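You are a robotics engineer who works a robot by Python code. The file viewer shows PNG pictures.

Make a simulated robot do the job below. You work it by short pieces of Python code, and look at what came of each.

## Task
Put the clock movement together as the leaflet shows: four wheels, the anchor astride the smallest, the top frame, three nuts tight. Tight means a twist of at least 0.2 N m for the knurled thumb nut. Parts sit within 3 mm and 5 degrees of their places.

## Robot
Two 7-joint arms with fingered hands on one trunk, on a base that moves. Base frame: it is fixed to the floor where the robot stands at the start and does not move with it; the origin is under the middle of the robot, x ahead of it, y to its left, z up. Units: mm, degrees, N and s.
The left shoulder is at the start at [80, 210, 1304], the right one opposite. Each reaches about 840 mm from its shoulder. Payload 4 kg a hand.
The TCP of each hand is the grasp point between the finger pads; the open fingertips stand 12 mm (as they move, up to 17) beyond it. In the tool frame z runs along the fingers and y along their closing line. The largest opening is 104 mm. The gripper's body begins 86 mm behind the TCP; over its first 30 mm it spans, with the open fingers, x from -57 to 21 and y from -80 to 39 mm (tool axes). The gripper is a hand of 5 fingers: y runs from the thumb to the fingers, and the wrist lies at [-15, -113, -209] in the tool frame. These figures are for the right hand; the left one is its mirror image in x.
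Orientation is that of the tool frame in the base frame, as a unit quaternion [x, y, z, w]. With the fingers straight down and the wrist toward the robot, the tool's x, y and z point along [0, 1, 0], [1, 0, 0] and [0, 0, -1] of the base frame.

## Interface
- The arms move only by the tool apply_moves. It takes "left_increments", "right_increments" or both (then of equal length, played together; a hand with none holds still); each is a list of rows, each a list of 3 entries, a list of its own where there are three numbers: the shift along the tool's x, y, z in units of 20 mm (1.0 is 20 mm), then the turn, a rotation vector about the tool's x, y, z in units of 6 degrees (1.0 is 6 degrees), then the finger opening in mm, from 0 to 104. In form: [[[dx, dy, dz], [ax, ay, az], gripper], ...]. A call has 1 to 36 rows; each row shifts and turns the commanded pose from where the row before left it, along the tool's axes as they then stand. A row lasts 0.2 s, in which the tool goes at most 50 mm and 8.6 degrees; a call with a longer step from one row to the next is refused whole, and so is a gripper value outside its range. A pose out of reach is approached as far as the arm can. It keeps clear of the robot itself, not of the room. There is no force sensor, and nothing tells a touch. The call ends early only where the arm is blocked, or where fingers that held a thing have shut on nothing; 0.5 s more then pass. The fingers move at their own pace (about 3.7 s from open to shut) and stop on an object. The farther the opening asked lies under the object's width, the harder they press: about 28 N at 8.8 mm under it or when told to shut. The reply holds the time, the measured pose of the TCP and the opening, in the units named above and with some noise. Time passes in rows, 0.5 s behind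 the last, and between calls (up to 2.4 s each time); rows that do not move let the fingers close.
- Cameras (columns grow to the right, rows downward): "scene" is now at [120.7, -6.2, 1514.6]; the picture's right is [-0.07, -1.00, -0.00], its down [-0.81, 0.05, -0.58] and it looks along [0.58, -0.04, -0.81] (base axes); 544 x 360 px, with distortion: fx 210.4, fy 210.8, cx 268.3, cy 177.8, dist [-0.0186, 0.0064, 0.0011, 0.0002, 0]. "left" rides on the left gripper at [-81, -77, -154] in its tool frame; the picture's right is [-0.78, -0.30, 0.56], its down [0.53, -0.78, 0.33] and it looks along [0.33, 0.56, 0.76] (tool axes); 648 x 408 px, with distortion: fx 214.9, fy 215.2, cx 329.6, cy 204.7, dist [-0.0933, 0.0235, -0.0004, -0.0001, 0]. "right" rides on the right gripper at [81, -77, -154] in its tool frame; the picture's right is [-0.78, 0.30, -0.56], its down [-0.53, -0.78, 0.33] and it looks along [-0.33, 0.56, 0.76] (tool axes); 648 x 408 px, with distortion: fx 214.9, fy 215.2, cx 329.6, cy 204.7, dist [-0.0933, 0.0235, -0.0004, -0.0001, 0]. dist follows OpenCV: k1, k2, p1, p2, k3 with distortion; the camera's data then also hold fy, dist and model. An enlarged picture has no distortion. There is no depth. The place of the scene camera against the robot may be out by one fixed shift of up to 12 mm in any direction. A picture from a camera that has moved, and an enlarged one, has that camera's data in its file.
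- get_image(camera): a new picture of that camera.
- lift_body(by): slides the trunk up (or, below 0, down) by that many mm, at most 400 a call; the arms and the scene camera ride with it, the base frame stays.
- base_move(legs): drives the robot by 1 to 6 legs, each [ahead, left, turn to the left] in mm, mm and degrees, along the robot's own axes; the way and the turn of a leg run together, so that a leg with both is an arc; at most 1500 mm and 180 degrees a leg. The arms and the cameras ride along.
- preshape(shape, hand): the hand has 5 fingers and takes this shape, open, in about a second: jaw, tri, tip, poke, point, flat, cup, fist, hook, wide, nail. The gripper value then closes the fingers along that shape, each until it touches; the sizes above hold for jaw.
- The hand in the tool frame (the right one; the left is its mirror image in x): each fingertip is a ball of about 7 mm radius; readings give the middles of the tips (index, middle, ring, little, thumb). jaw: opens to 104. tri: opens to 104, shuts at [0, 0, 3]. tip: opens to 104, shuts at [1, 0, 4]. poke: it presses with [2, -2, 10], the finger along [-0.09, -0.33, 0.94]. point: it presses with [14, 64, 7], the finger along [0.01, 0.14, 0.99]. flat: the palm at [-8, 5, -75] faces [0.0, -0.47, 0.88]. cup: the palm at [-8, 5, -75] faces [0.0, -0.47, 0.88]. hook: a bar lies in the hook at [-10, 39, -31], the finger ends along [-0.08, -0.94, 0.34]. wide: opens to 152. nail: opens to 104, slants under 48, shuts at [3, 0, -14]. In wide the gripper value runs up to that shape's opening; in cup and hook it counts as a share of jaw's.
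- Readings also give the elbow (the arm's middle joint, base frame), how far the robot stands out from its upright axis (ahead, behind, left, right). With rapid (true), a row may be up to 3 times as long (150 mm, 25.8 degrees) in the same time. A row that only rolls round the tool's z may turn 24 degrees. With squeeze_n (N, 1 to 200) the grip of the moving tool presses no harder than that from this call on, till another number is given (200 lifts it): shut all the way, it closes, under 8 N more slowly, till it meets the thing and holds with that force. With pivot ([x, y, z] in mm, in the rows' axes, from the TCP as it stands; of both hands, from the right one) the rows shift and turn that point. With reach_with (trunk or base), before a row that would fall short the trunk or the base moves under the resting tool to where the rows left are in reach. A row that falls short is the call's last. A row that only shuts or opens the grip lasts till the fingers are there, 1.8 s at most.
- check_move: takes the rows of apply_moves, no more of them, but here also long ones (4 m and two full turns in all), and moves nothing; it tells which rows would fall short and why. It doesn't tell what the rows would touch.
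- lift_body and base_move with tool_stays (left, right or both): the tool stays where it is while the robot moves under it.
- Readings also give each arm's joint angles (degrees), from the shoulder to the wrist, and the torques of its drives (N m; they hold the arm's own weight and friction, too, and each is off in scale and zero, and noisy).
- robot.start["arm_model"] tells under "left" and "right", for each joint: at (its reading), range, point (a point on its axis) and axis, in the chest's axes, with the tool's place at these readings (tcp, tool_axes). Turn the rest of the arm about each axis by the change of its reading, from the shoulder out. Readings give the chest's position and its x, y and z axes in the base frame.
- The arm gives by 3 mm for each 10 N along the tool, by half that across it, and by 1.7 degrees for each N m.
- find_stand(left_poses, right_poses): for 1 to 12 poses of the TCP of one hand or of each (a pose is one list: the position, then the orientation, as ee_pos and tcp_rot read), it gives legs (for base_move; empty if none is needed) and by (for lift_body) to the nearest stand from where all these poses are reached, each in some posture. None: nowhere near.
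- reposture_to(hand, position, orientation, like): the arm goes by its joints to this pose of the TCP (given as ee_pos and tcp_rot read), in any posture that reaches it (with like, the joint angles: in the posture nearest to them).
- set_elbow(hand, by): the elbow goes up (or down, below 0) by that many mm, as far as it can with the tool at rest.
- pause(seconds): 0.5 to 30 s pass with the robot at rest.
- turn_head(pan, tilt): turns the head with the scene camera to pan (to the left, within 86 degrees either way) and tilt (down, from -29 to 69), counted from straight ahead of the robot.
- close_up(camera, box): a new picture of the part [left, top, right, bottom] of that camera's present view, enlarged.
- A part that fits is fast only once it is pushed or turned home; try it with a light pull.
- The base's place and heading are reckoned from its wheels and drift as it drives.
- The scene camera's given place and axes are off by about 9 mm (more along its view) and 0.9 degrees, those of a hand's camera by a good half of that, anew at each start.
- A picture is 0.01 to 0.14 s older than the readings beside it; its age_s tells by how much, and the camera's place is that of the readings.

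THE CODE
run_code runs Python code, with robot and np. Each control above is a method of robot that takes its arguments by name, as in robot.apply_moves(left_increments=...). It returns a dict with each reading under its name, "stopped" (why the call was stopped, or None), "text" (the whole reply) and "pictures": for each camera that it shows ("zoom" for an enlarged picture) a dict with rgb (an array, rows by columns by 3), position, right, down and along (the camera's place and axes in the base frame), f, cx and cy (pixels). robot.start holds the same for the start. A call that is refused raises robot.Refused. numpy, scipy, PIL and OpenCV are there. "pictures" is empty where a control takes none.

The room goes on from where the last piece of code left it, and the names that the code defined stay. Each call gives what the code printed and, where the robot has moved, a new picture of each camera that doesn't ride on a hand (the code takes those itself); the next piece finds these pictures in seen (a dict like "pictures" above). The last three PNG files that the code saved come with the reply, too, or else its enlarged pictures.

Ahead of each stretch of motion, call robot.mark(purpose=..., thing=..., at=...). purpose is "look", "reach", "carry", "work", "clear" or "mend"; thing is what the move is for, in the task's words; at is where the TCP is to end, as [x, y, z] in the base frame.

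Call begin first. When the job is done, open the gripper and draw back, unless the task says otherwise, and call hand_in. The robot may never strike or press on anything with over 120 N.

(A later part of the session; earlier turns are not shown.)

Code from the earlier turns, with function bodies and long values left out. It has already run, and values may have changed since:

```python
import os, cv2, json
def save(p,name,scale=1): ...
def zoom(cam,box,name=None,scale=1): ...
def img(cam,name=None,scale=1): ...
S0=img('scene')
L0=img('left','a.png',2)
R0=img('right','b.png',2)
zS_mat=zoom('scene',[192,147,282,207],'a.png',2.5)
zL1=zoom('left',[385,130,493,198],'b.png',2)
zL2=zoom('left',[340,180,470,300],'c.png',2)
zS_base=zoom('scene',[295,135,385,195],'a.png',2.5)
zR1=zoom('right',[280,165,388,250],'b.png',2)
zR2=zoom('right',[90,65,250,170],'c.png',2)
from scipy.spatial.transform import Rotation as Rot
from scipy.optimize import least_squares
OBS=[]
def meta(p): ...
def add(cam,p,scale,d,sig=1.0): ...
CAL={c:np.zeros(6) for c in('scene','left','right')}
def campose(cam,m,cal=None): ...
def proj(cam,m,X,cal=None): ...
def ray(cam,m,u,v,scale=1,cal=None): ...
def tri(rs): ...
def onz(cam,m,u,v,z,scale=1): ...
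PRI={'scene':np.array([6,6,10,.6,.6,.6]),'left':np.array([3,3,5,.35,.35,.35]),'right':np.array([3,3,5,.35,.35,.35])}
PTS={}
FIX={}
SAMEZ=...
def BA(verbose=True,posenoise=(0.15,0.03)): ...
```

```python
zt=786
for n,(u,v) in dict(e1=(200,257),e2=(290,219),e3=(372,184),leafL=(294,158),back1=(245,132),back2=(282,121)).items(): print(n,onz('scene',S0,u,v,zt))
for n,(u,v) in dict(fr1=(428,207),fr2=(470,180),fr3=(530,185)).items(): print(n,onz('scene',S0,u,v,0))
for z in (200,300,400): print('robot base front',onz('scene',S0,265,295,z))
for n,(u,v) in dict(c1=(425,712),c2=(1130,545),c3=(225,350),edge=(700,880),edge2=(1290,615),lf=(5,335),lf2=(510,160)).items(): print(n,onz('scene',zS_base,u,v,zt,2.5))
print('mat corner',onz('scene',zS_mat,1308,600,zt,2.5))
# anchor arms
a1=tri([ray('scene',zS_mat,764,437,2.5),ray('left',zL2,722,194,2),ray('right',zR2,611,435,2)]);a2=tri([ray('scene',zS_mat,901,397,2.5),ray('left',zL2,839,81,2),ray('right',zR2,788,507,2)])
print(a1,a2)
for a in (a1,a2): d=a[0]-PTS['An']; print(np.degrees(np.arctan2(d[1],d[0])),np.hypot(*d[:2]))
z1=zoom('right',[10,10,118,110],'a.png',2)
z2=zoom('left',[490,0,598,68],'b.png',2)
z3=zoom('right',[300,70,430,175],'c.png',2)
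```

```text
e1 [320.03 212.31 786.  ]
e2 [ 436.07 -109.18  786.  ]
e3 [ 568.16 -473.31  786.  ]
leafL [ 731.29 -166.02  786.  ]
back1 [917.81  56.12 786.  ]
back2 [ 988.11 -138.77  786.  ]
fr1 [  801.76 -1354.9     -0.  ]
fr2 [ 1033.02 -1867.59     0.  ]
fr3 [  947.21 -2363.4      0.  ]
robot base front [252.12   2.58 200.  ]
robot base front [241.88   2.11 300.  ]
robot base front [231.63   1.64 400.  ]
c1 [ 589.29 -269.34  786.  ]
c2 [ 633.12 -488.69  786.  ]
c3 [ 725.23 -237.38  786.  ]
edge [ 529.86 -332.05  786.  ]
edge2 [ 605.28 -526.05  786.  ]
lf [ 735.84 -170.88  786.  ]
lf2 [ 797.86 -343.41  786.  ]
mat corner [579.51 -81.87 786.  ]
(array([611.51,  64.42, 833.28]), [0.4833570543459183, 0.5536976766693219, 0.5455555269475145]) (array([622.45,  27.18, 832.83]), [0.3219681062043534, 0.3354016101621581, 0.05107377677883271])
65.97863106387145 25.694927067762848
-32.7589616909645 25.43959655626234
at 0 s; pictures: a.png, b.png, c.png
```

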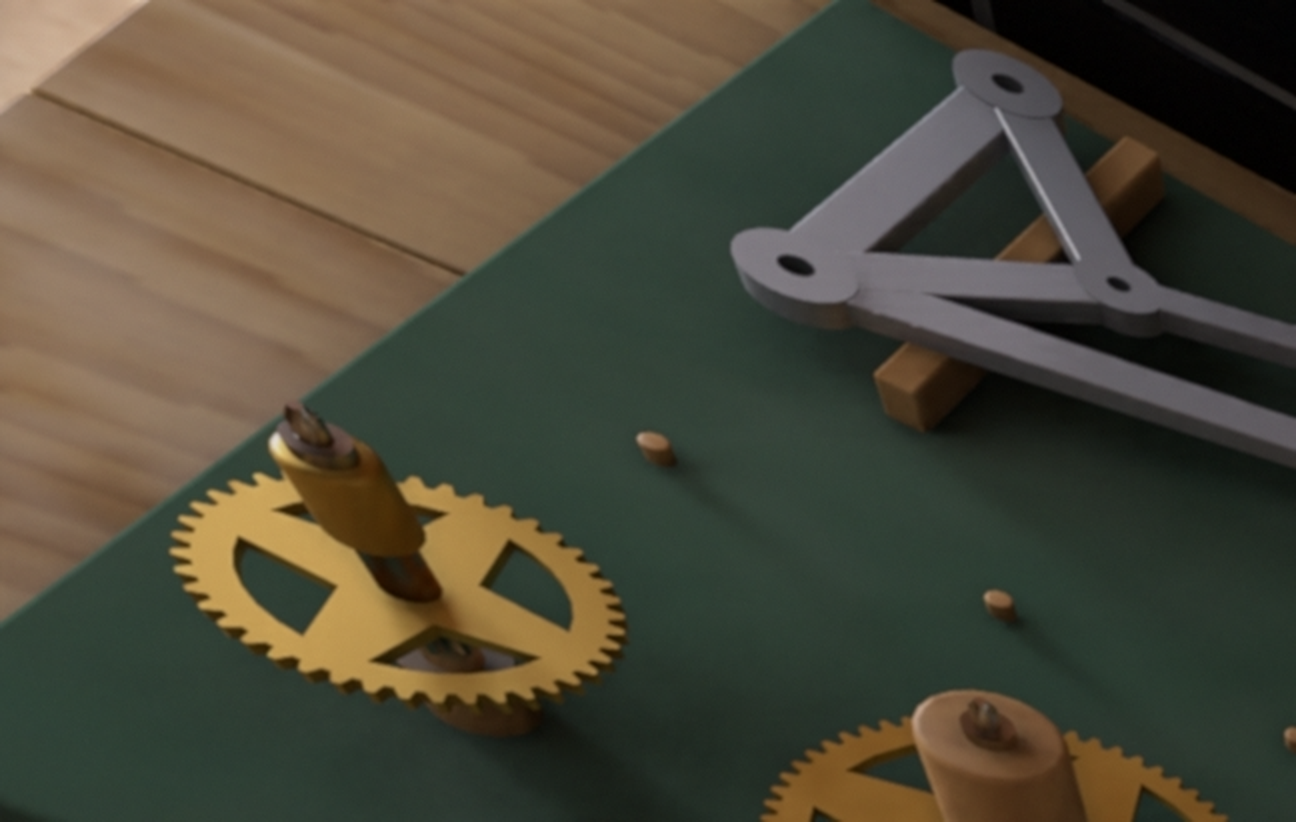

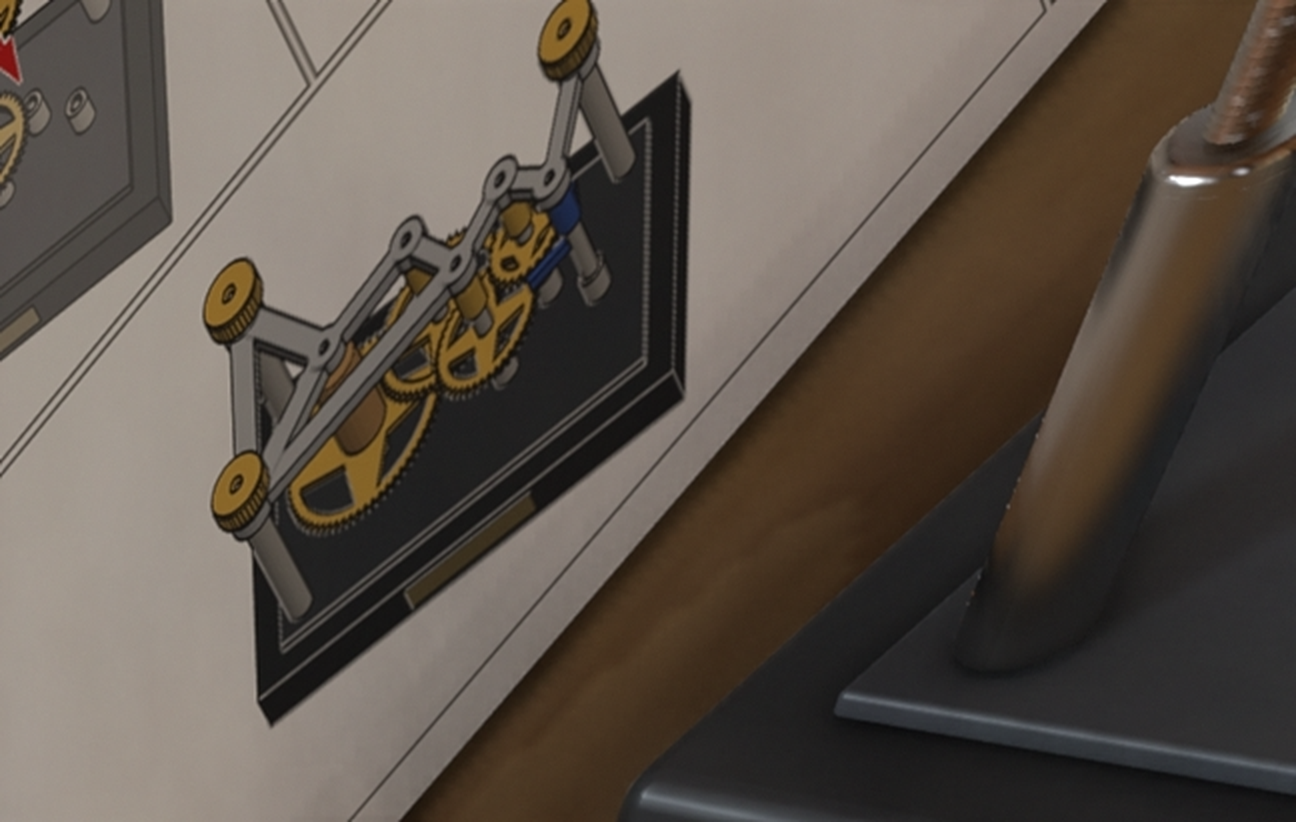

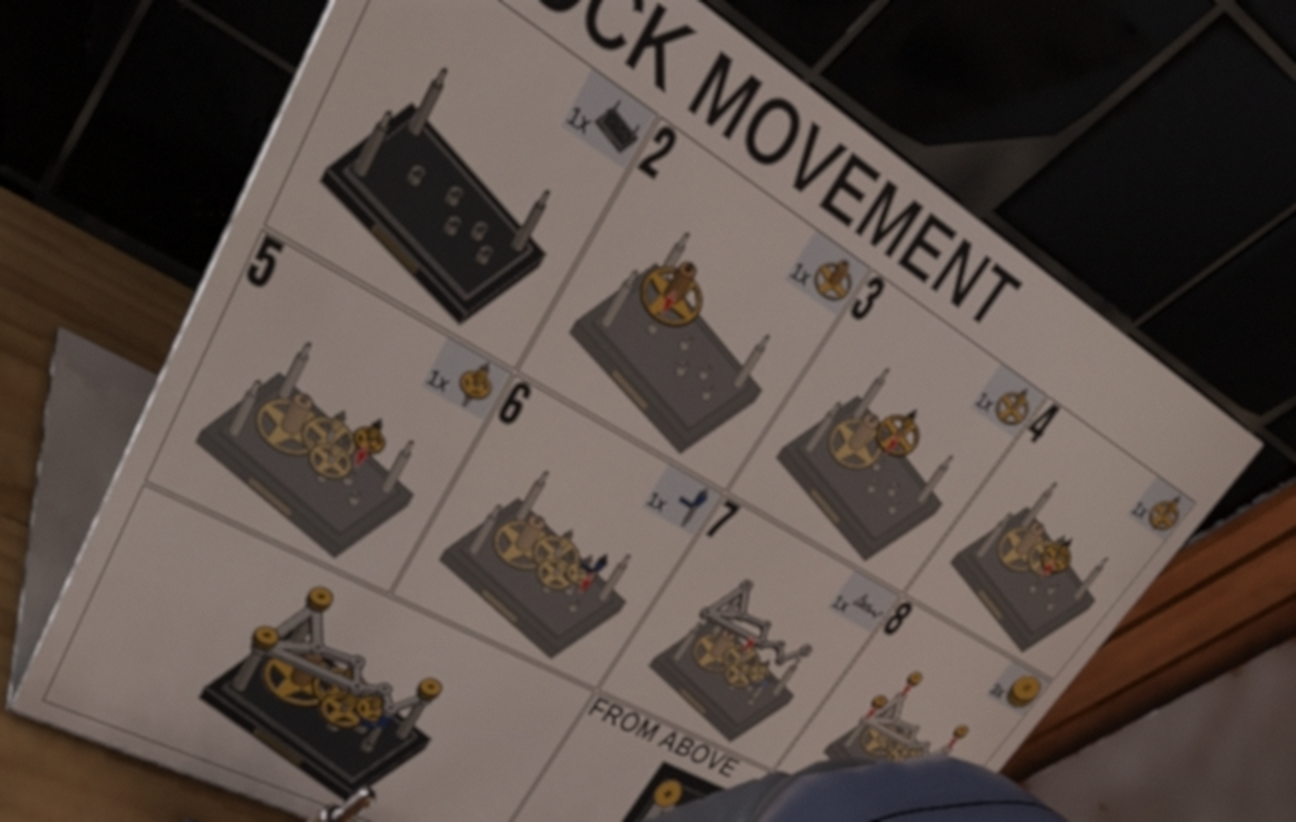

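```python
add('right',z1,2,dict(peg1=(652,441),peg2=(997,598),Fp1=(795,265),Fp2=(1007,83),Fw1=(1118,284)))
BA(False); print({k:PTS[k] for k in('Fp2','W1')})
R0m=np.array([[0,1,0],[1,0,0],[0,0,-1.]]).T
def Rd(psi): return Rot.from_euler('z',psi,degrees=True).as_matrix()@R0m
def Q(psi): return Rot.from_matrix(Rd(psi)).as_quat().tolist()
AM=robot.start['arm_model']
def fk(h,q):
    m=AM[h]; R=np.eye(3); t=np.zeros(3); pts=[]
    for i in range(7):
        p=np.array(m['point'][i]); a=np.array(m['axis'][i]); a=a/np.linalg.norm(a)
        pts.append(R@p+t)
        Ri=Rot.from_rotvec(a*np.radians(q[i]-m['at'][i])).as_matrix()
        t=t+R@(p-Ri@p); R=R@Ri
    return R@np.array(m['tcp'])+t, R@np.array(m['tool_axes']).T, pts
def ik(h,p,R,chest,q0=None):
    m=AM[h]; lo,hi=np.array(m['range']).T; q0=np.clip(np.array(q0 if q0 is not None else m['at'],float),lo+3.1,hi-3.1)
    def f(q):
        pp,RR,_=fk(h,q); return np.concatenate([pp+chest-p,np.degrees(Rot.from_matrix(RR@R.T).as_rotvec())*3,(q-q0)*0.01])
    s=least_squares(f,q0,bounds=(lo+3,hi-3)); return s.x,np.linalg.norm(s.fun[:6]),fk(h,s.x)[2][3]+chest
ch=np.array([207,-424,1303.5])
T=dict(W1=([585,113,850],15),W2=([702,8,850],15),W3=([560,203,850],15),W4=([620,-25,850],15),An=([601,41,850],-50),Fr=([750,180,812],20),nC=([838,38,800],20),B1=([675,-320,860],15),B5=([694,-440,860],0),B5h=([694,-440,950],0))
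for n,(p,psi) in T.items(): print(n,*ik('left',np.array(p),Rd(psi),ch))
for n,p in dict(P1=[612,-285,890],P2=[702,-264,890],P3=[745,-440,890]).items():
    print(n,[(psi,round(ik('left',np.array(p),Rd(psi),ch)[1])) for psi in range(-180,151,30)])
print(robot.find_stand(left_poses=[list(map(float,p))+Q(psi) for p,psi in T.values()])['text'])
```

```text
rms 0.25160629047242866
{'Fp2': array([782.17, 274.16, 814.06]), 'W1': array([584.88, 113.38, 867.19])}
W1 [ 41.36  17.76  23.39  78.76  21.7  -71.43 -52.9 ] 0.005091640733396402 [ 345.37 -170.79 1012.56]
W2 [ 24.58  17.76  12.82  77.76  11.04 -61.13 -25.41] 0.0035918458049084517 [ 352.74 -187.44 1012.24]
W3 [ 56.19  31.31  20.73  60.67  22.11 -72.31 -64.32] 0.0060524228723550155 [ 368.27 -101.41 1037.89]
W4 [ 19.51   1.31  18.91  95.57  15.07 -63.13 -26.32] 0.004209999139449085 [ 275.39 -223.88 1003.35]
An [  46.95   30.76   12.29   60.38   29.38 -101.   -103.87] 0.006497818803348435 [ 380.91 -116.79 1036.16]
Fr [ 44.31  51.31   9.79  19.64  17.61 -40.04 -43.11] 0.014327615200314997 [ 445.49  -61.2  1101.2 ]
nC [ 26.55  47.01   2.63  24.48   5.92 -35.1  -12.73] 0.009240972446140536 [ 468.93 -122.56 1085.02]
B1 [-13.03   5.63 -11.53  93.22 -22.88 -70.46  42.02] 0.003304119387848705 [ 295.14 -212.12 1003.28]
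B5 [-23.15  17.54 -16.21  80.19 -19.18 -68.74  42.35] 0.0029758632630768663 [ 353.03 -236.98 1012.07]
B5h [-23.69  23.36 -15.46  91.03 -16.48 -84.33  36.82] 0.0020511769746070223 [ 379.37 -249.56 1020.93]
P1 [(-180, 0), (-150, 0), (-120, 0), (-90, 0), (-60, 0), (-30, 0), (0, 0), (30, 0), (60, 0), (90, 0), (120, 0), (150, 0)]
P2 [(-180, 5), (-150, 0), (-120, 0), (-90, 0), (-60, 0), (-30, 0), (0, 0), (30, 0), (60, 0), (90, 0), (120, 0), (150, 0)]
P3 [(-180, 34), (-150, 19), (-120, 0), (-90, 0), (-60, 0), (-30, 0), (0, 0), (30, 0), (60, 0), (90, 0), (120, 24), (150, 39)]
legs: [[225.0, -300.0, 0.0]]
by: -100.0
at 0 s; pictures: scene
```

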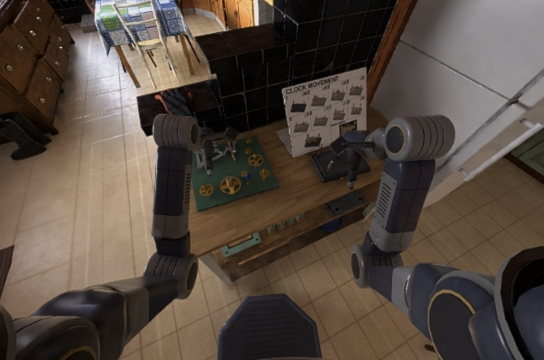

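```python
robot.mark(purpose='reach',thing='big wheel',at=[548,141,1030])
r=robot.base_move(legs=[[226,-397,0]],tool_stays='left'); ST=r
print(r['text'])
L1=img('left','a.png',2); R1=img('right','b.png',2)
```

```text
clock: 9.3
left_ee_pos: [532.5, 152.0, 1030.6]
left_tcp_rot: [0.702, 0.712, 0.0, -0.001]
left_opening: 103.6
left_shape: jaw
left_fingertips: [[-4.9, 57.6, 3.4], [10.8, 59.4, 4.3], [27.7, 60.1, -0.2], [42.9, 56.9, -18.3], [-0.1, -59.0, 2.3]]
left_joint angles: [52.5, 34.1, 22.9, 96.3, 24.9, -114.4, -59.9]
left_joint torques: [-0.46, 10.9, -0.88, 4.23, 0.67, 0.52, 0.09]
left_elbow: [391.3, -60.8, 1046.3]
right_ee_pos: [658.4, -605.0, 1095.7]
right_tcp_rot: [0.702, 0.712, -0.001, 0.0]
right_opening: 103.7
right_shape: jaw
right_fingertips: [[6.0, 58.7, 3.9], [-11.1, 59.6, 3.8], [-28.1, 58.6, -0.9], [-42.5, 56.7, -19.1], [-0.2, -59.2, 2.1]]
right_joint angles: [15.7, 28.7, -10.4, 124.5, 8.8, -115.4, 1.6]
right_joint torques: [-0.58, 9.99, 0.64, 3.53, -0.02, 0.63, -0.05]
right_elbow: [419.8, -635.3, 1031.7]
trunk travel left (down, up): [-679.0, 161.0]
robot x, y, heading: [216.4, -391.5, 0.9]
stands out: [514.0, 270.0, 601.0, 298.0]
chest position: [220.6, -389.7, 1303.7]
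chest axes: [[0.9999, 0.0148, -0.002], [-0.0148, 0.9999, -0.0003], [0.002, 0.0004, 1.0]]
head pan, tilt: [-3.9, 54.4]
at 9 s; pictures: scene, a.png, b.png
```

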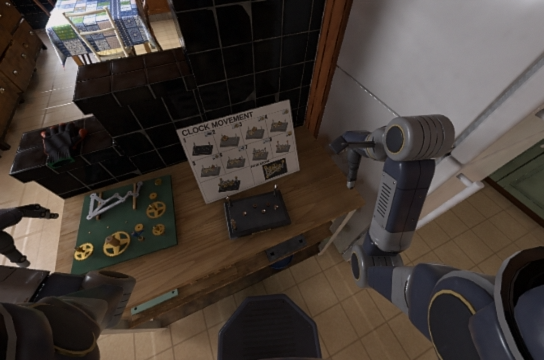

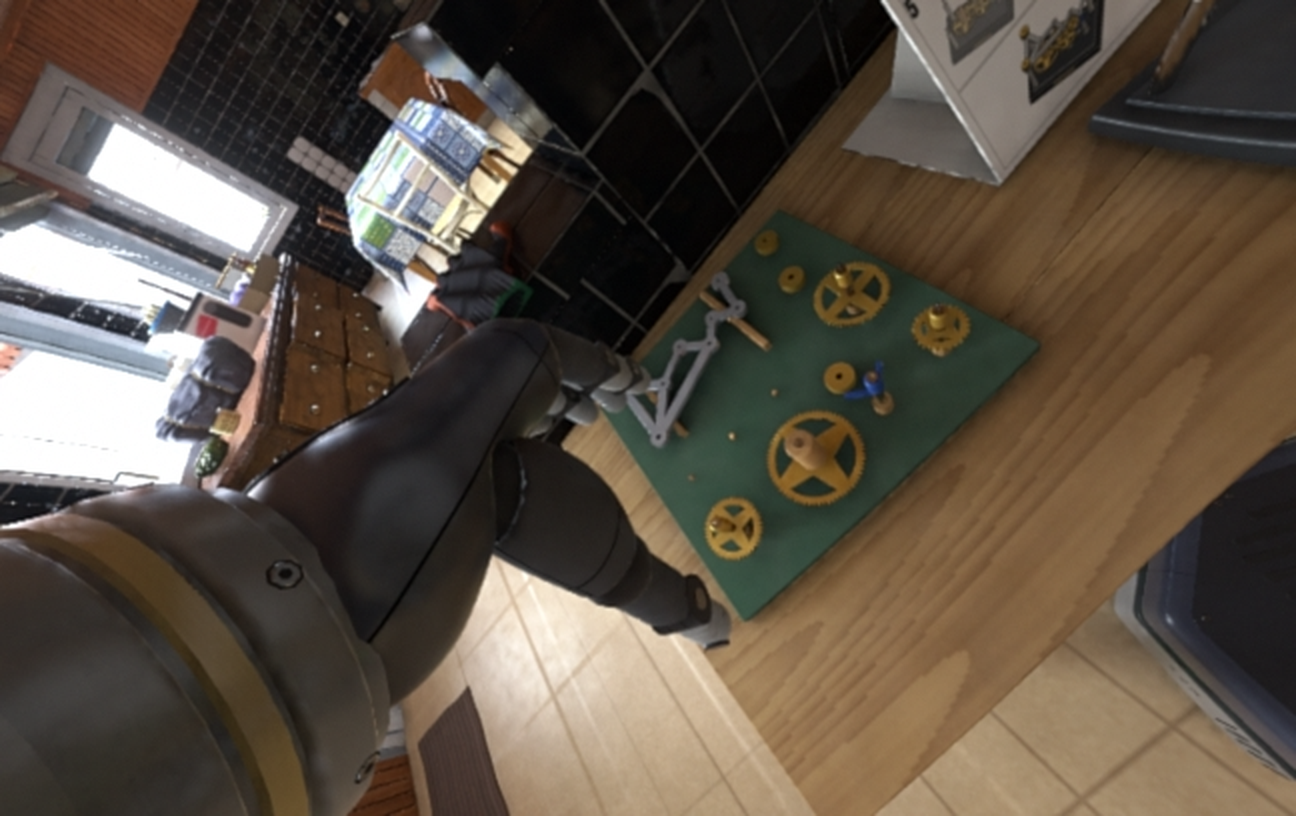

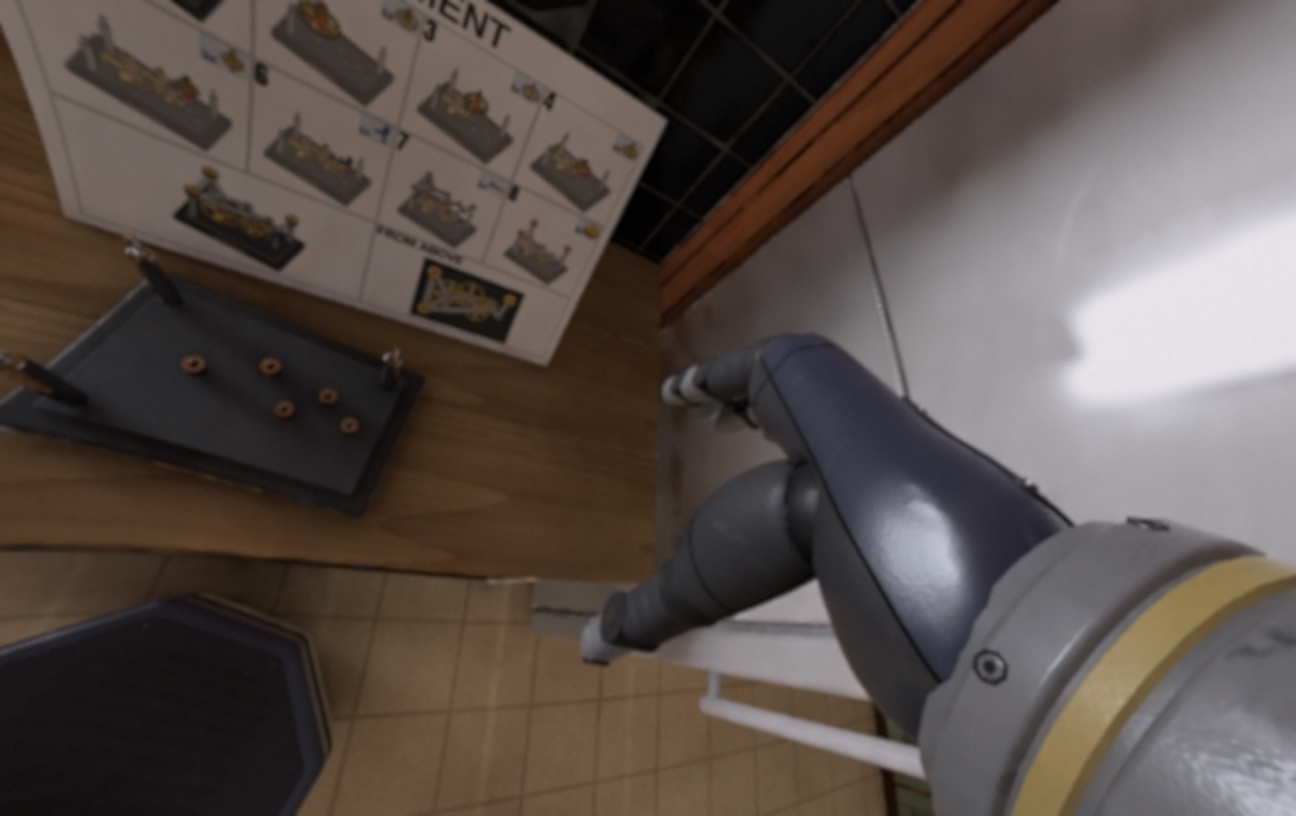

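```python
sA=zoom('scene',[212,180,302,240],'a.png',2.5)
sB=zoom('scene',[72,205,172,268],'b.png',2.5)
sC=zoom('scene',[82,172,172,232],'c.png',2.5)
```

```text
at 9 s; pictures: a.png, b.png, c.png
```

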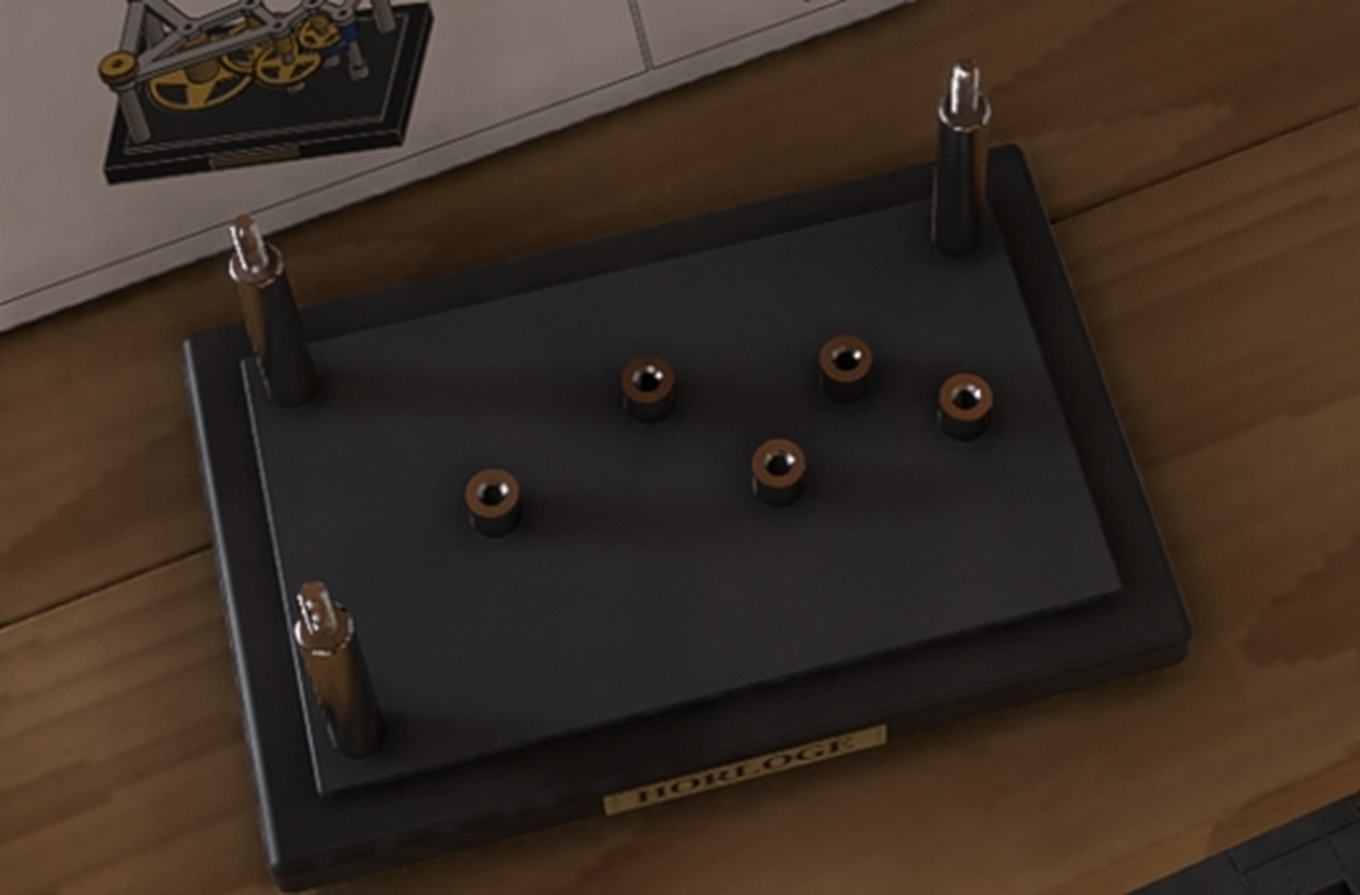

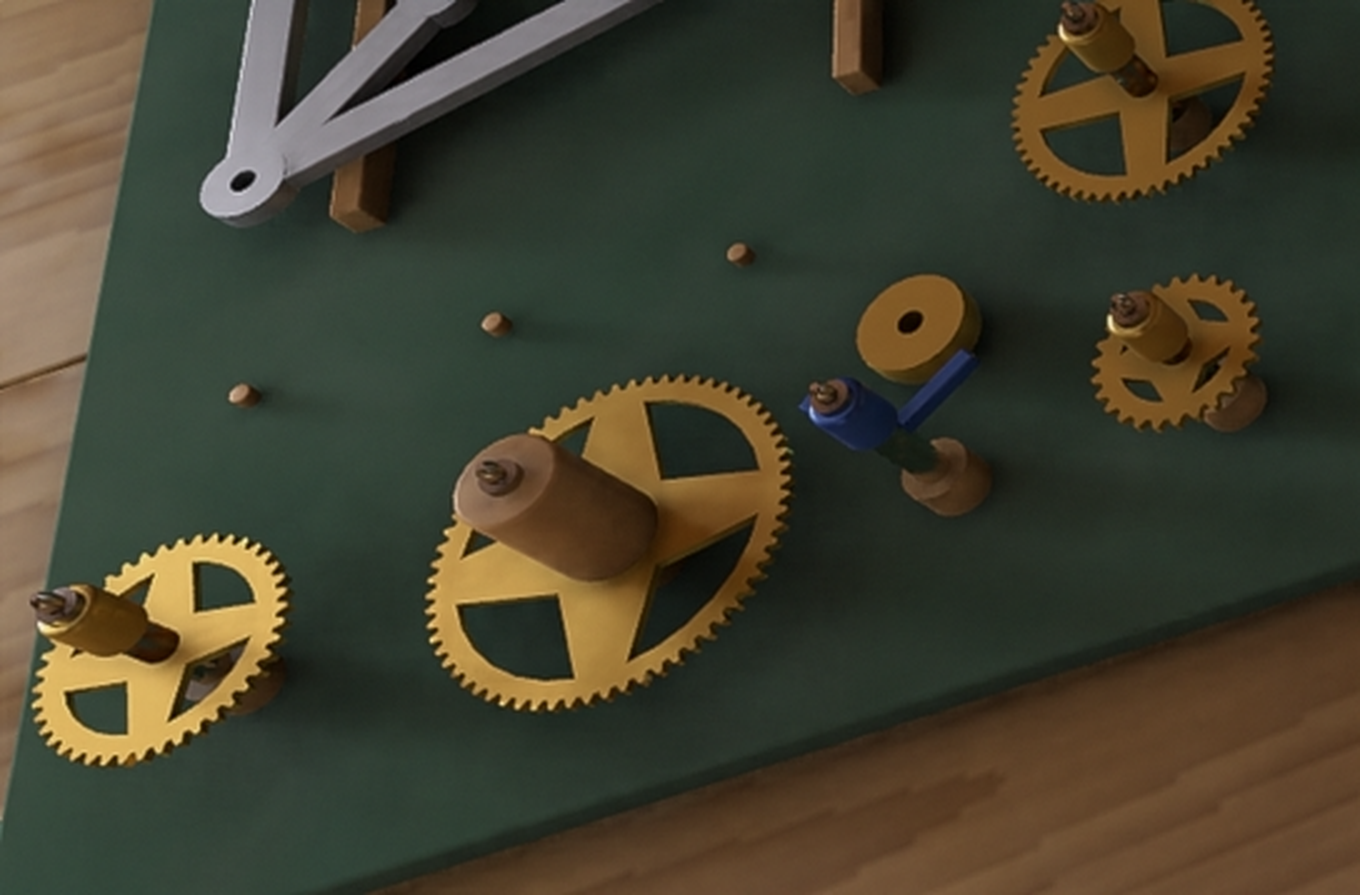

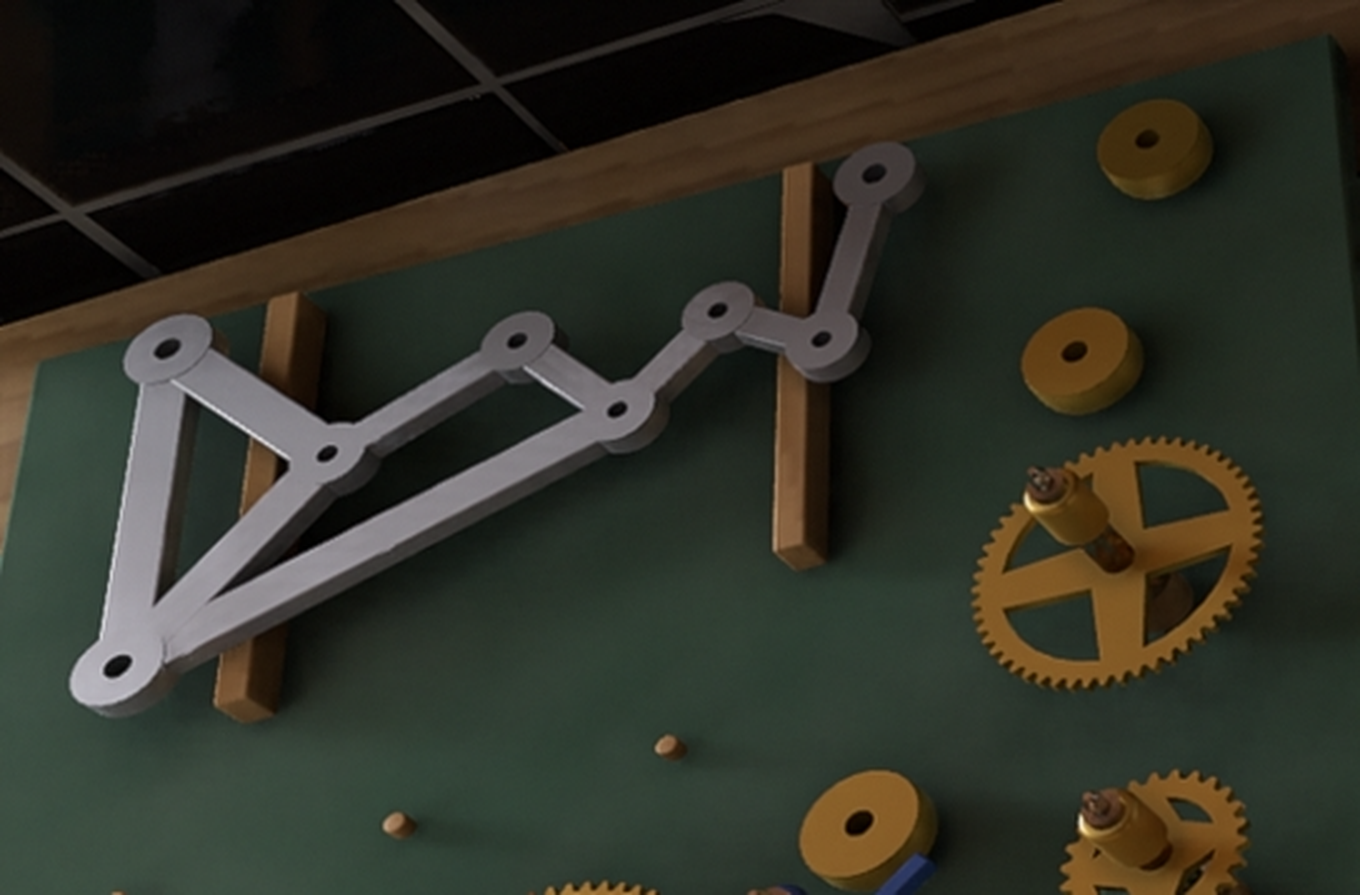

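```python
rA=zoom('right',[85,160,215,235],'a.png',2)
rB=zoom('right',[0,110,130,215],'b.png',2)
rC=zoom('right',[180,112,288,180],'c.png',2)
```

```text
at 9 s; pictures: a.png, b.png, c.png
```

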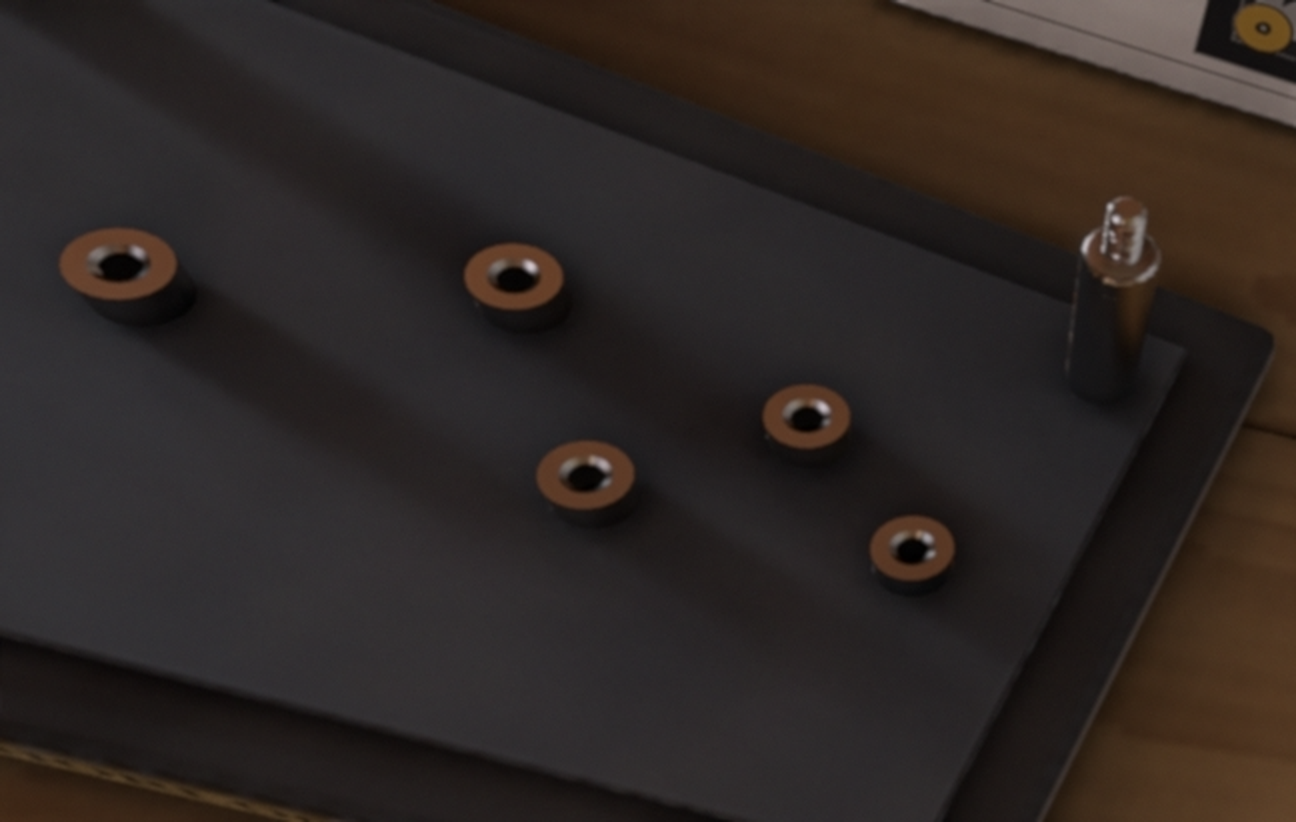

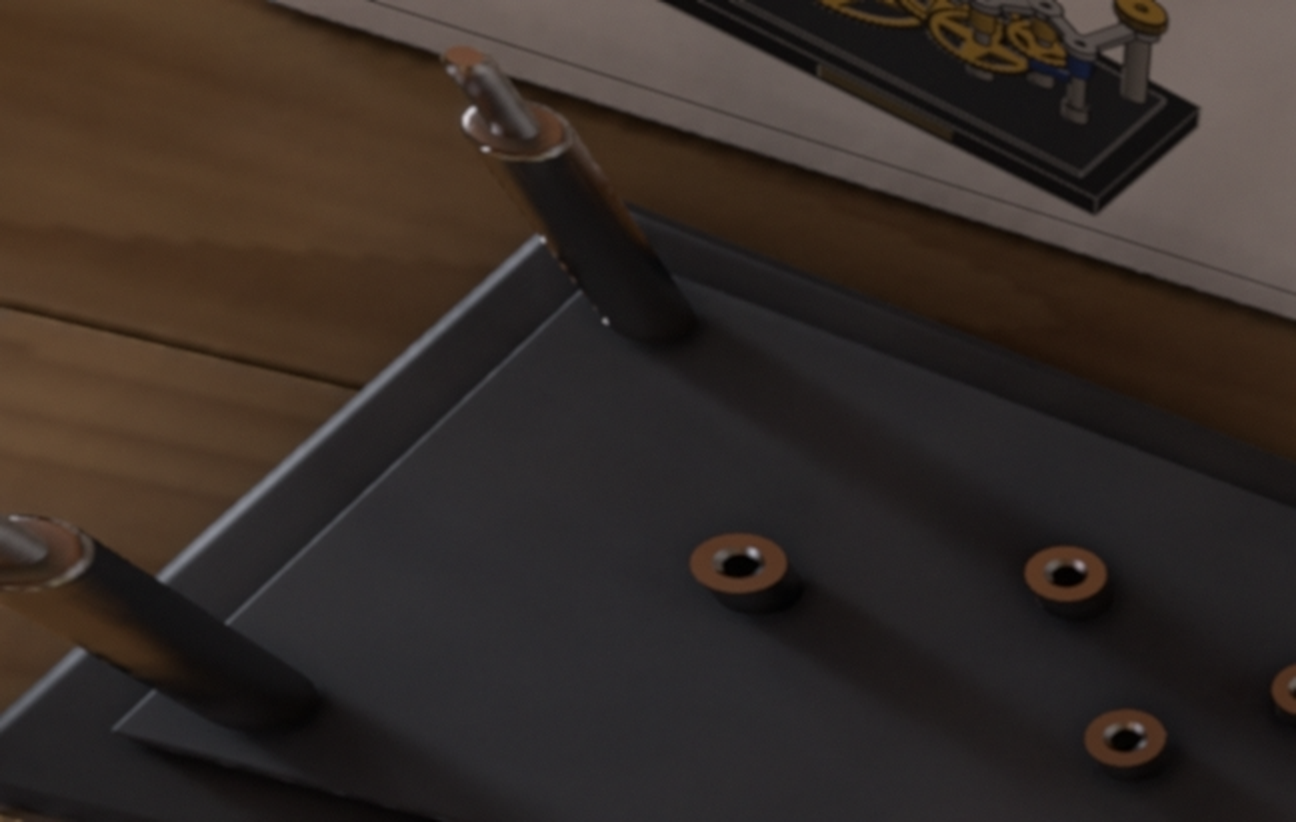

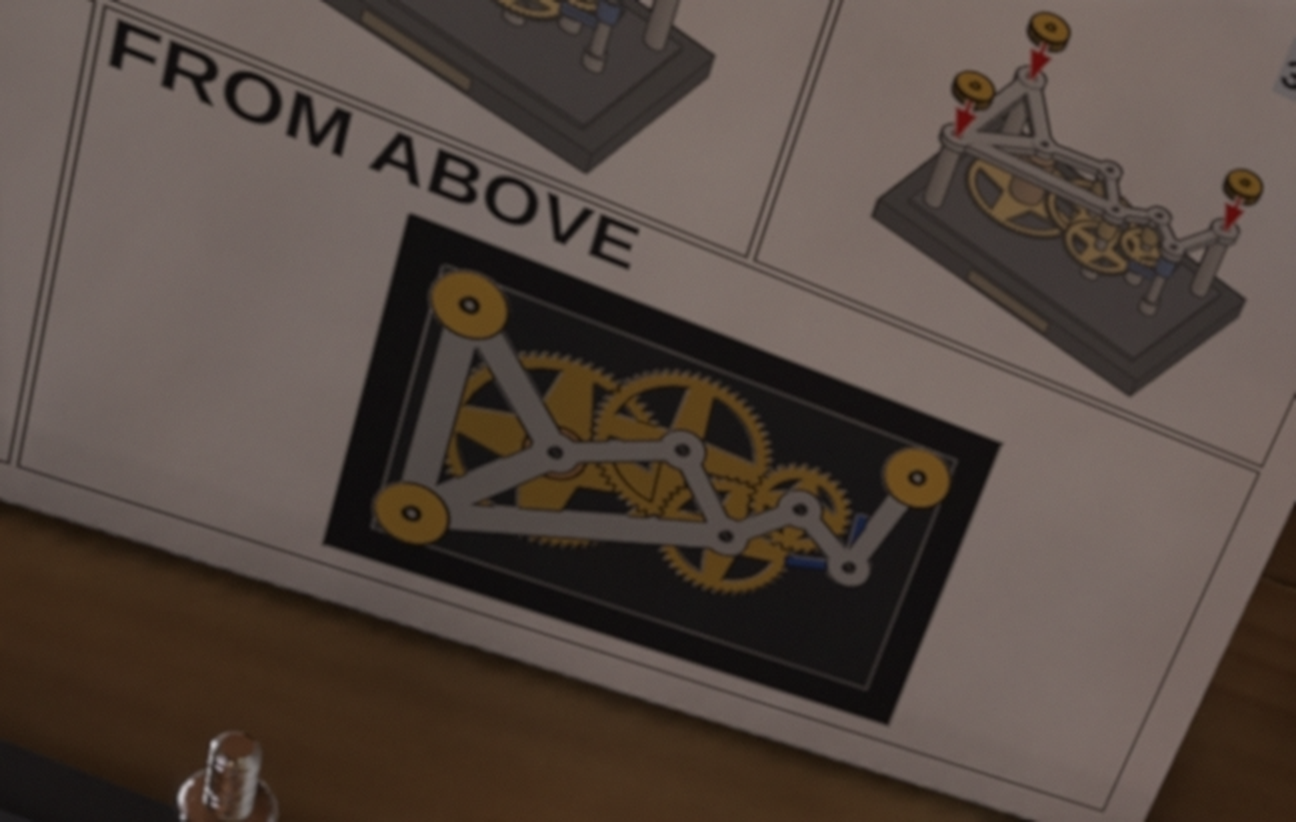

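```python
lA=zoom('left',[325,175,455,285],'a.png',2)
lB=zoom('left',[335,110,490,205],'b.png',2)
sD=zoom('scene',[195,118,295,190],'c.png',2.5)
```

```text
at 9 s; pictures: a.png, b.png, c.png
```

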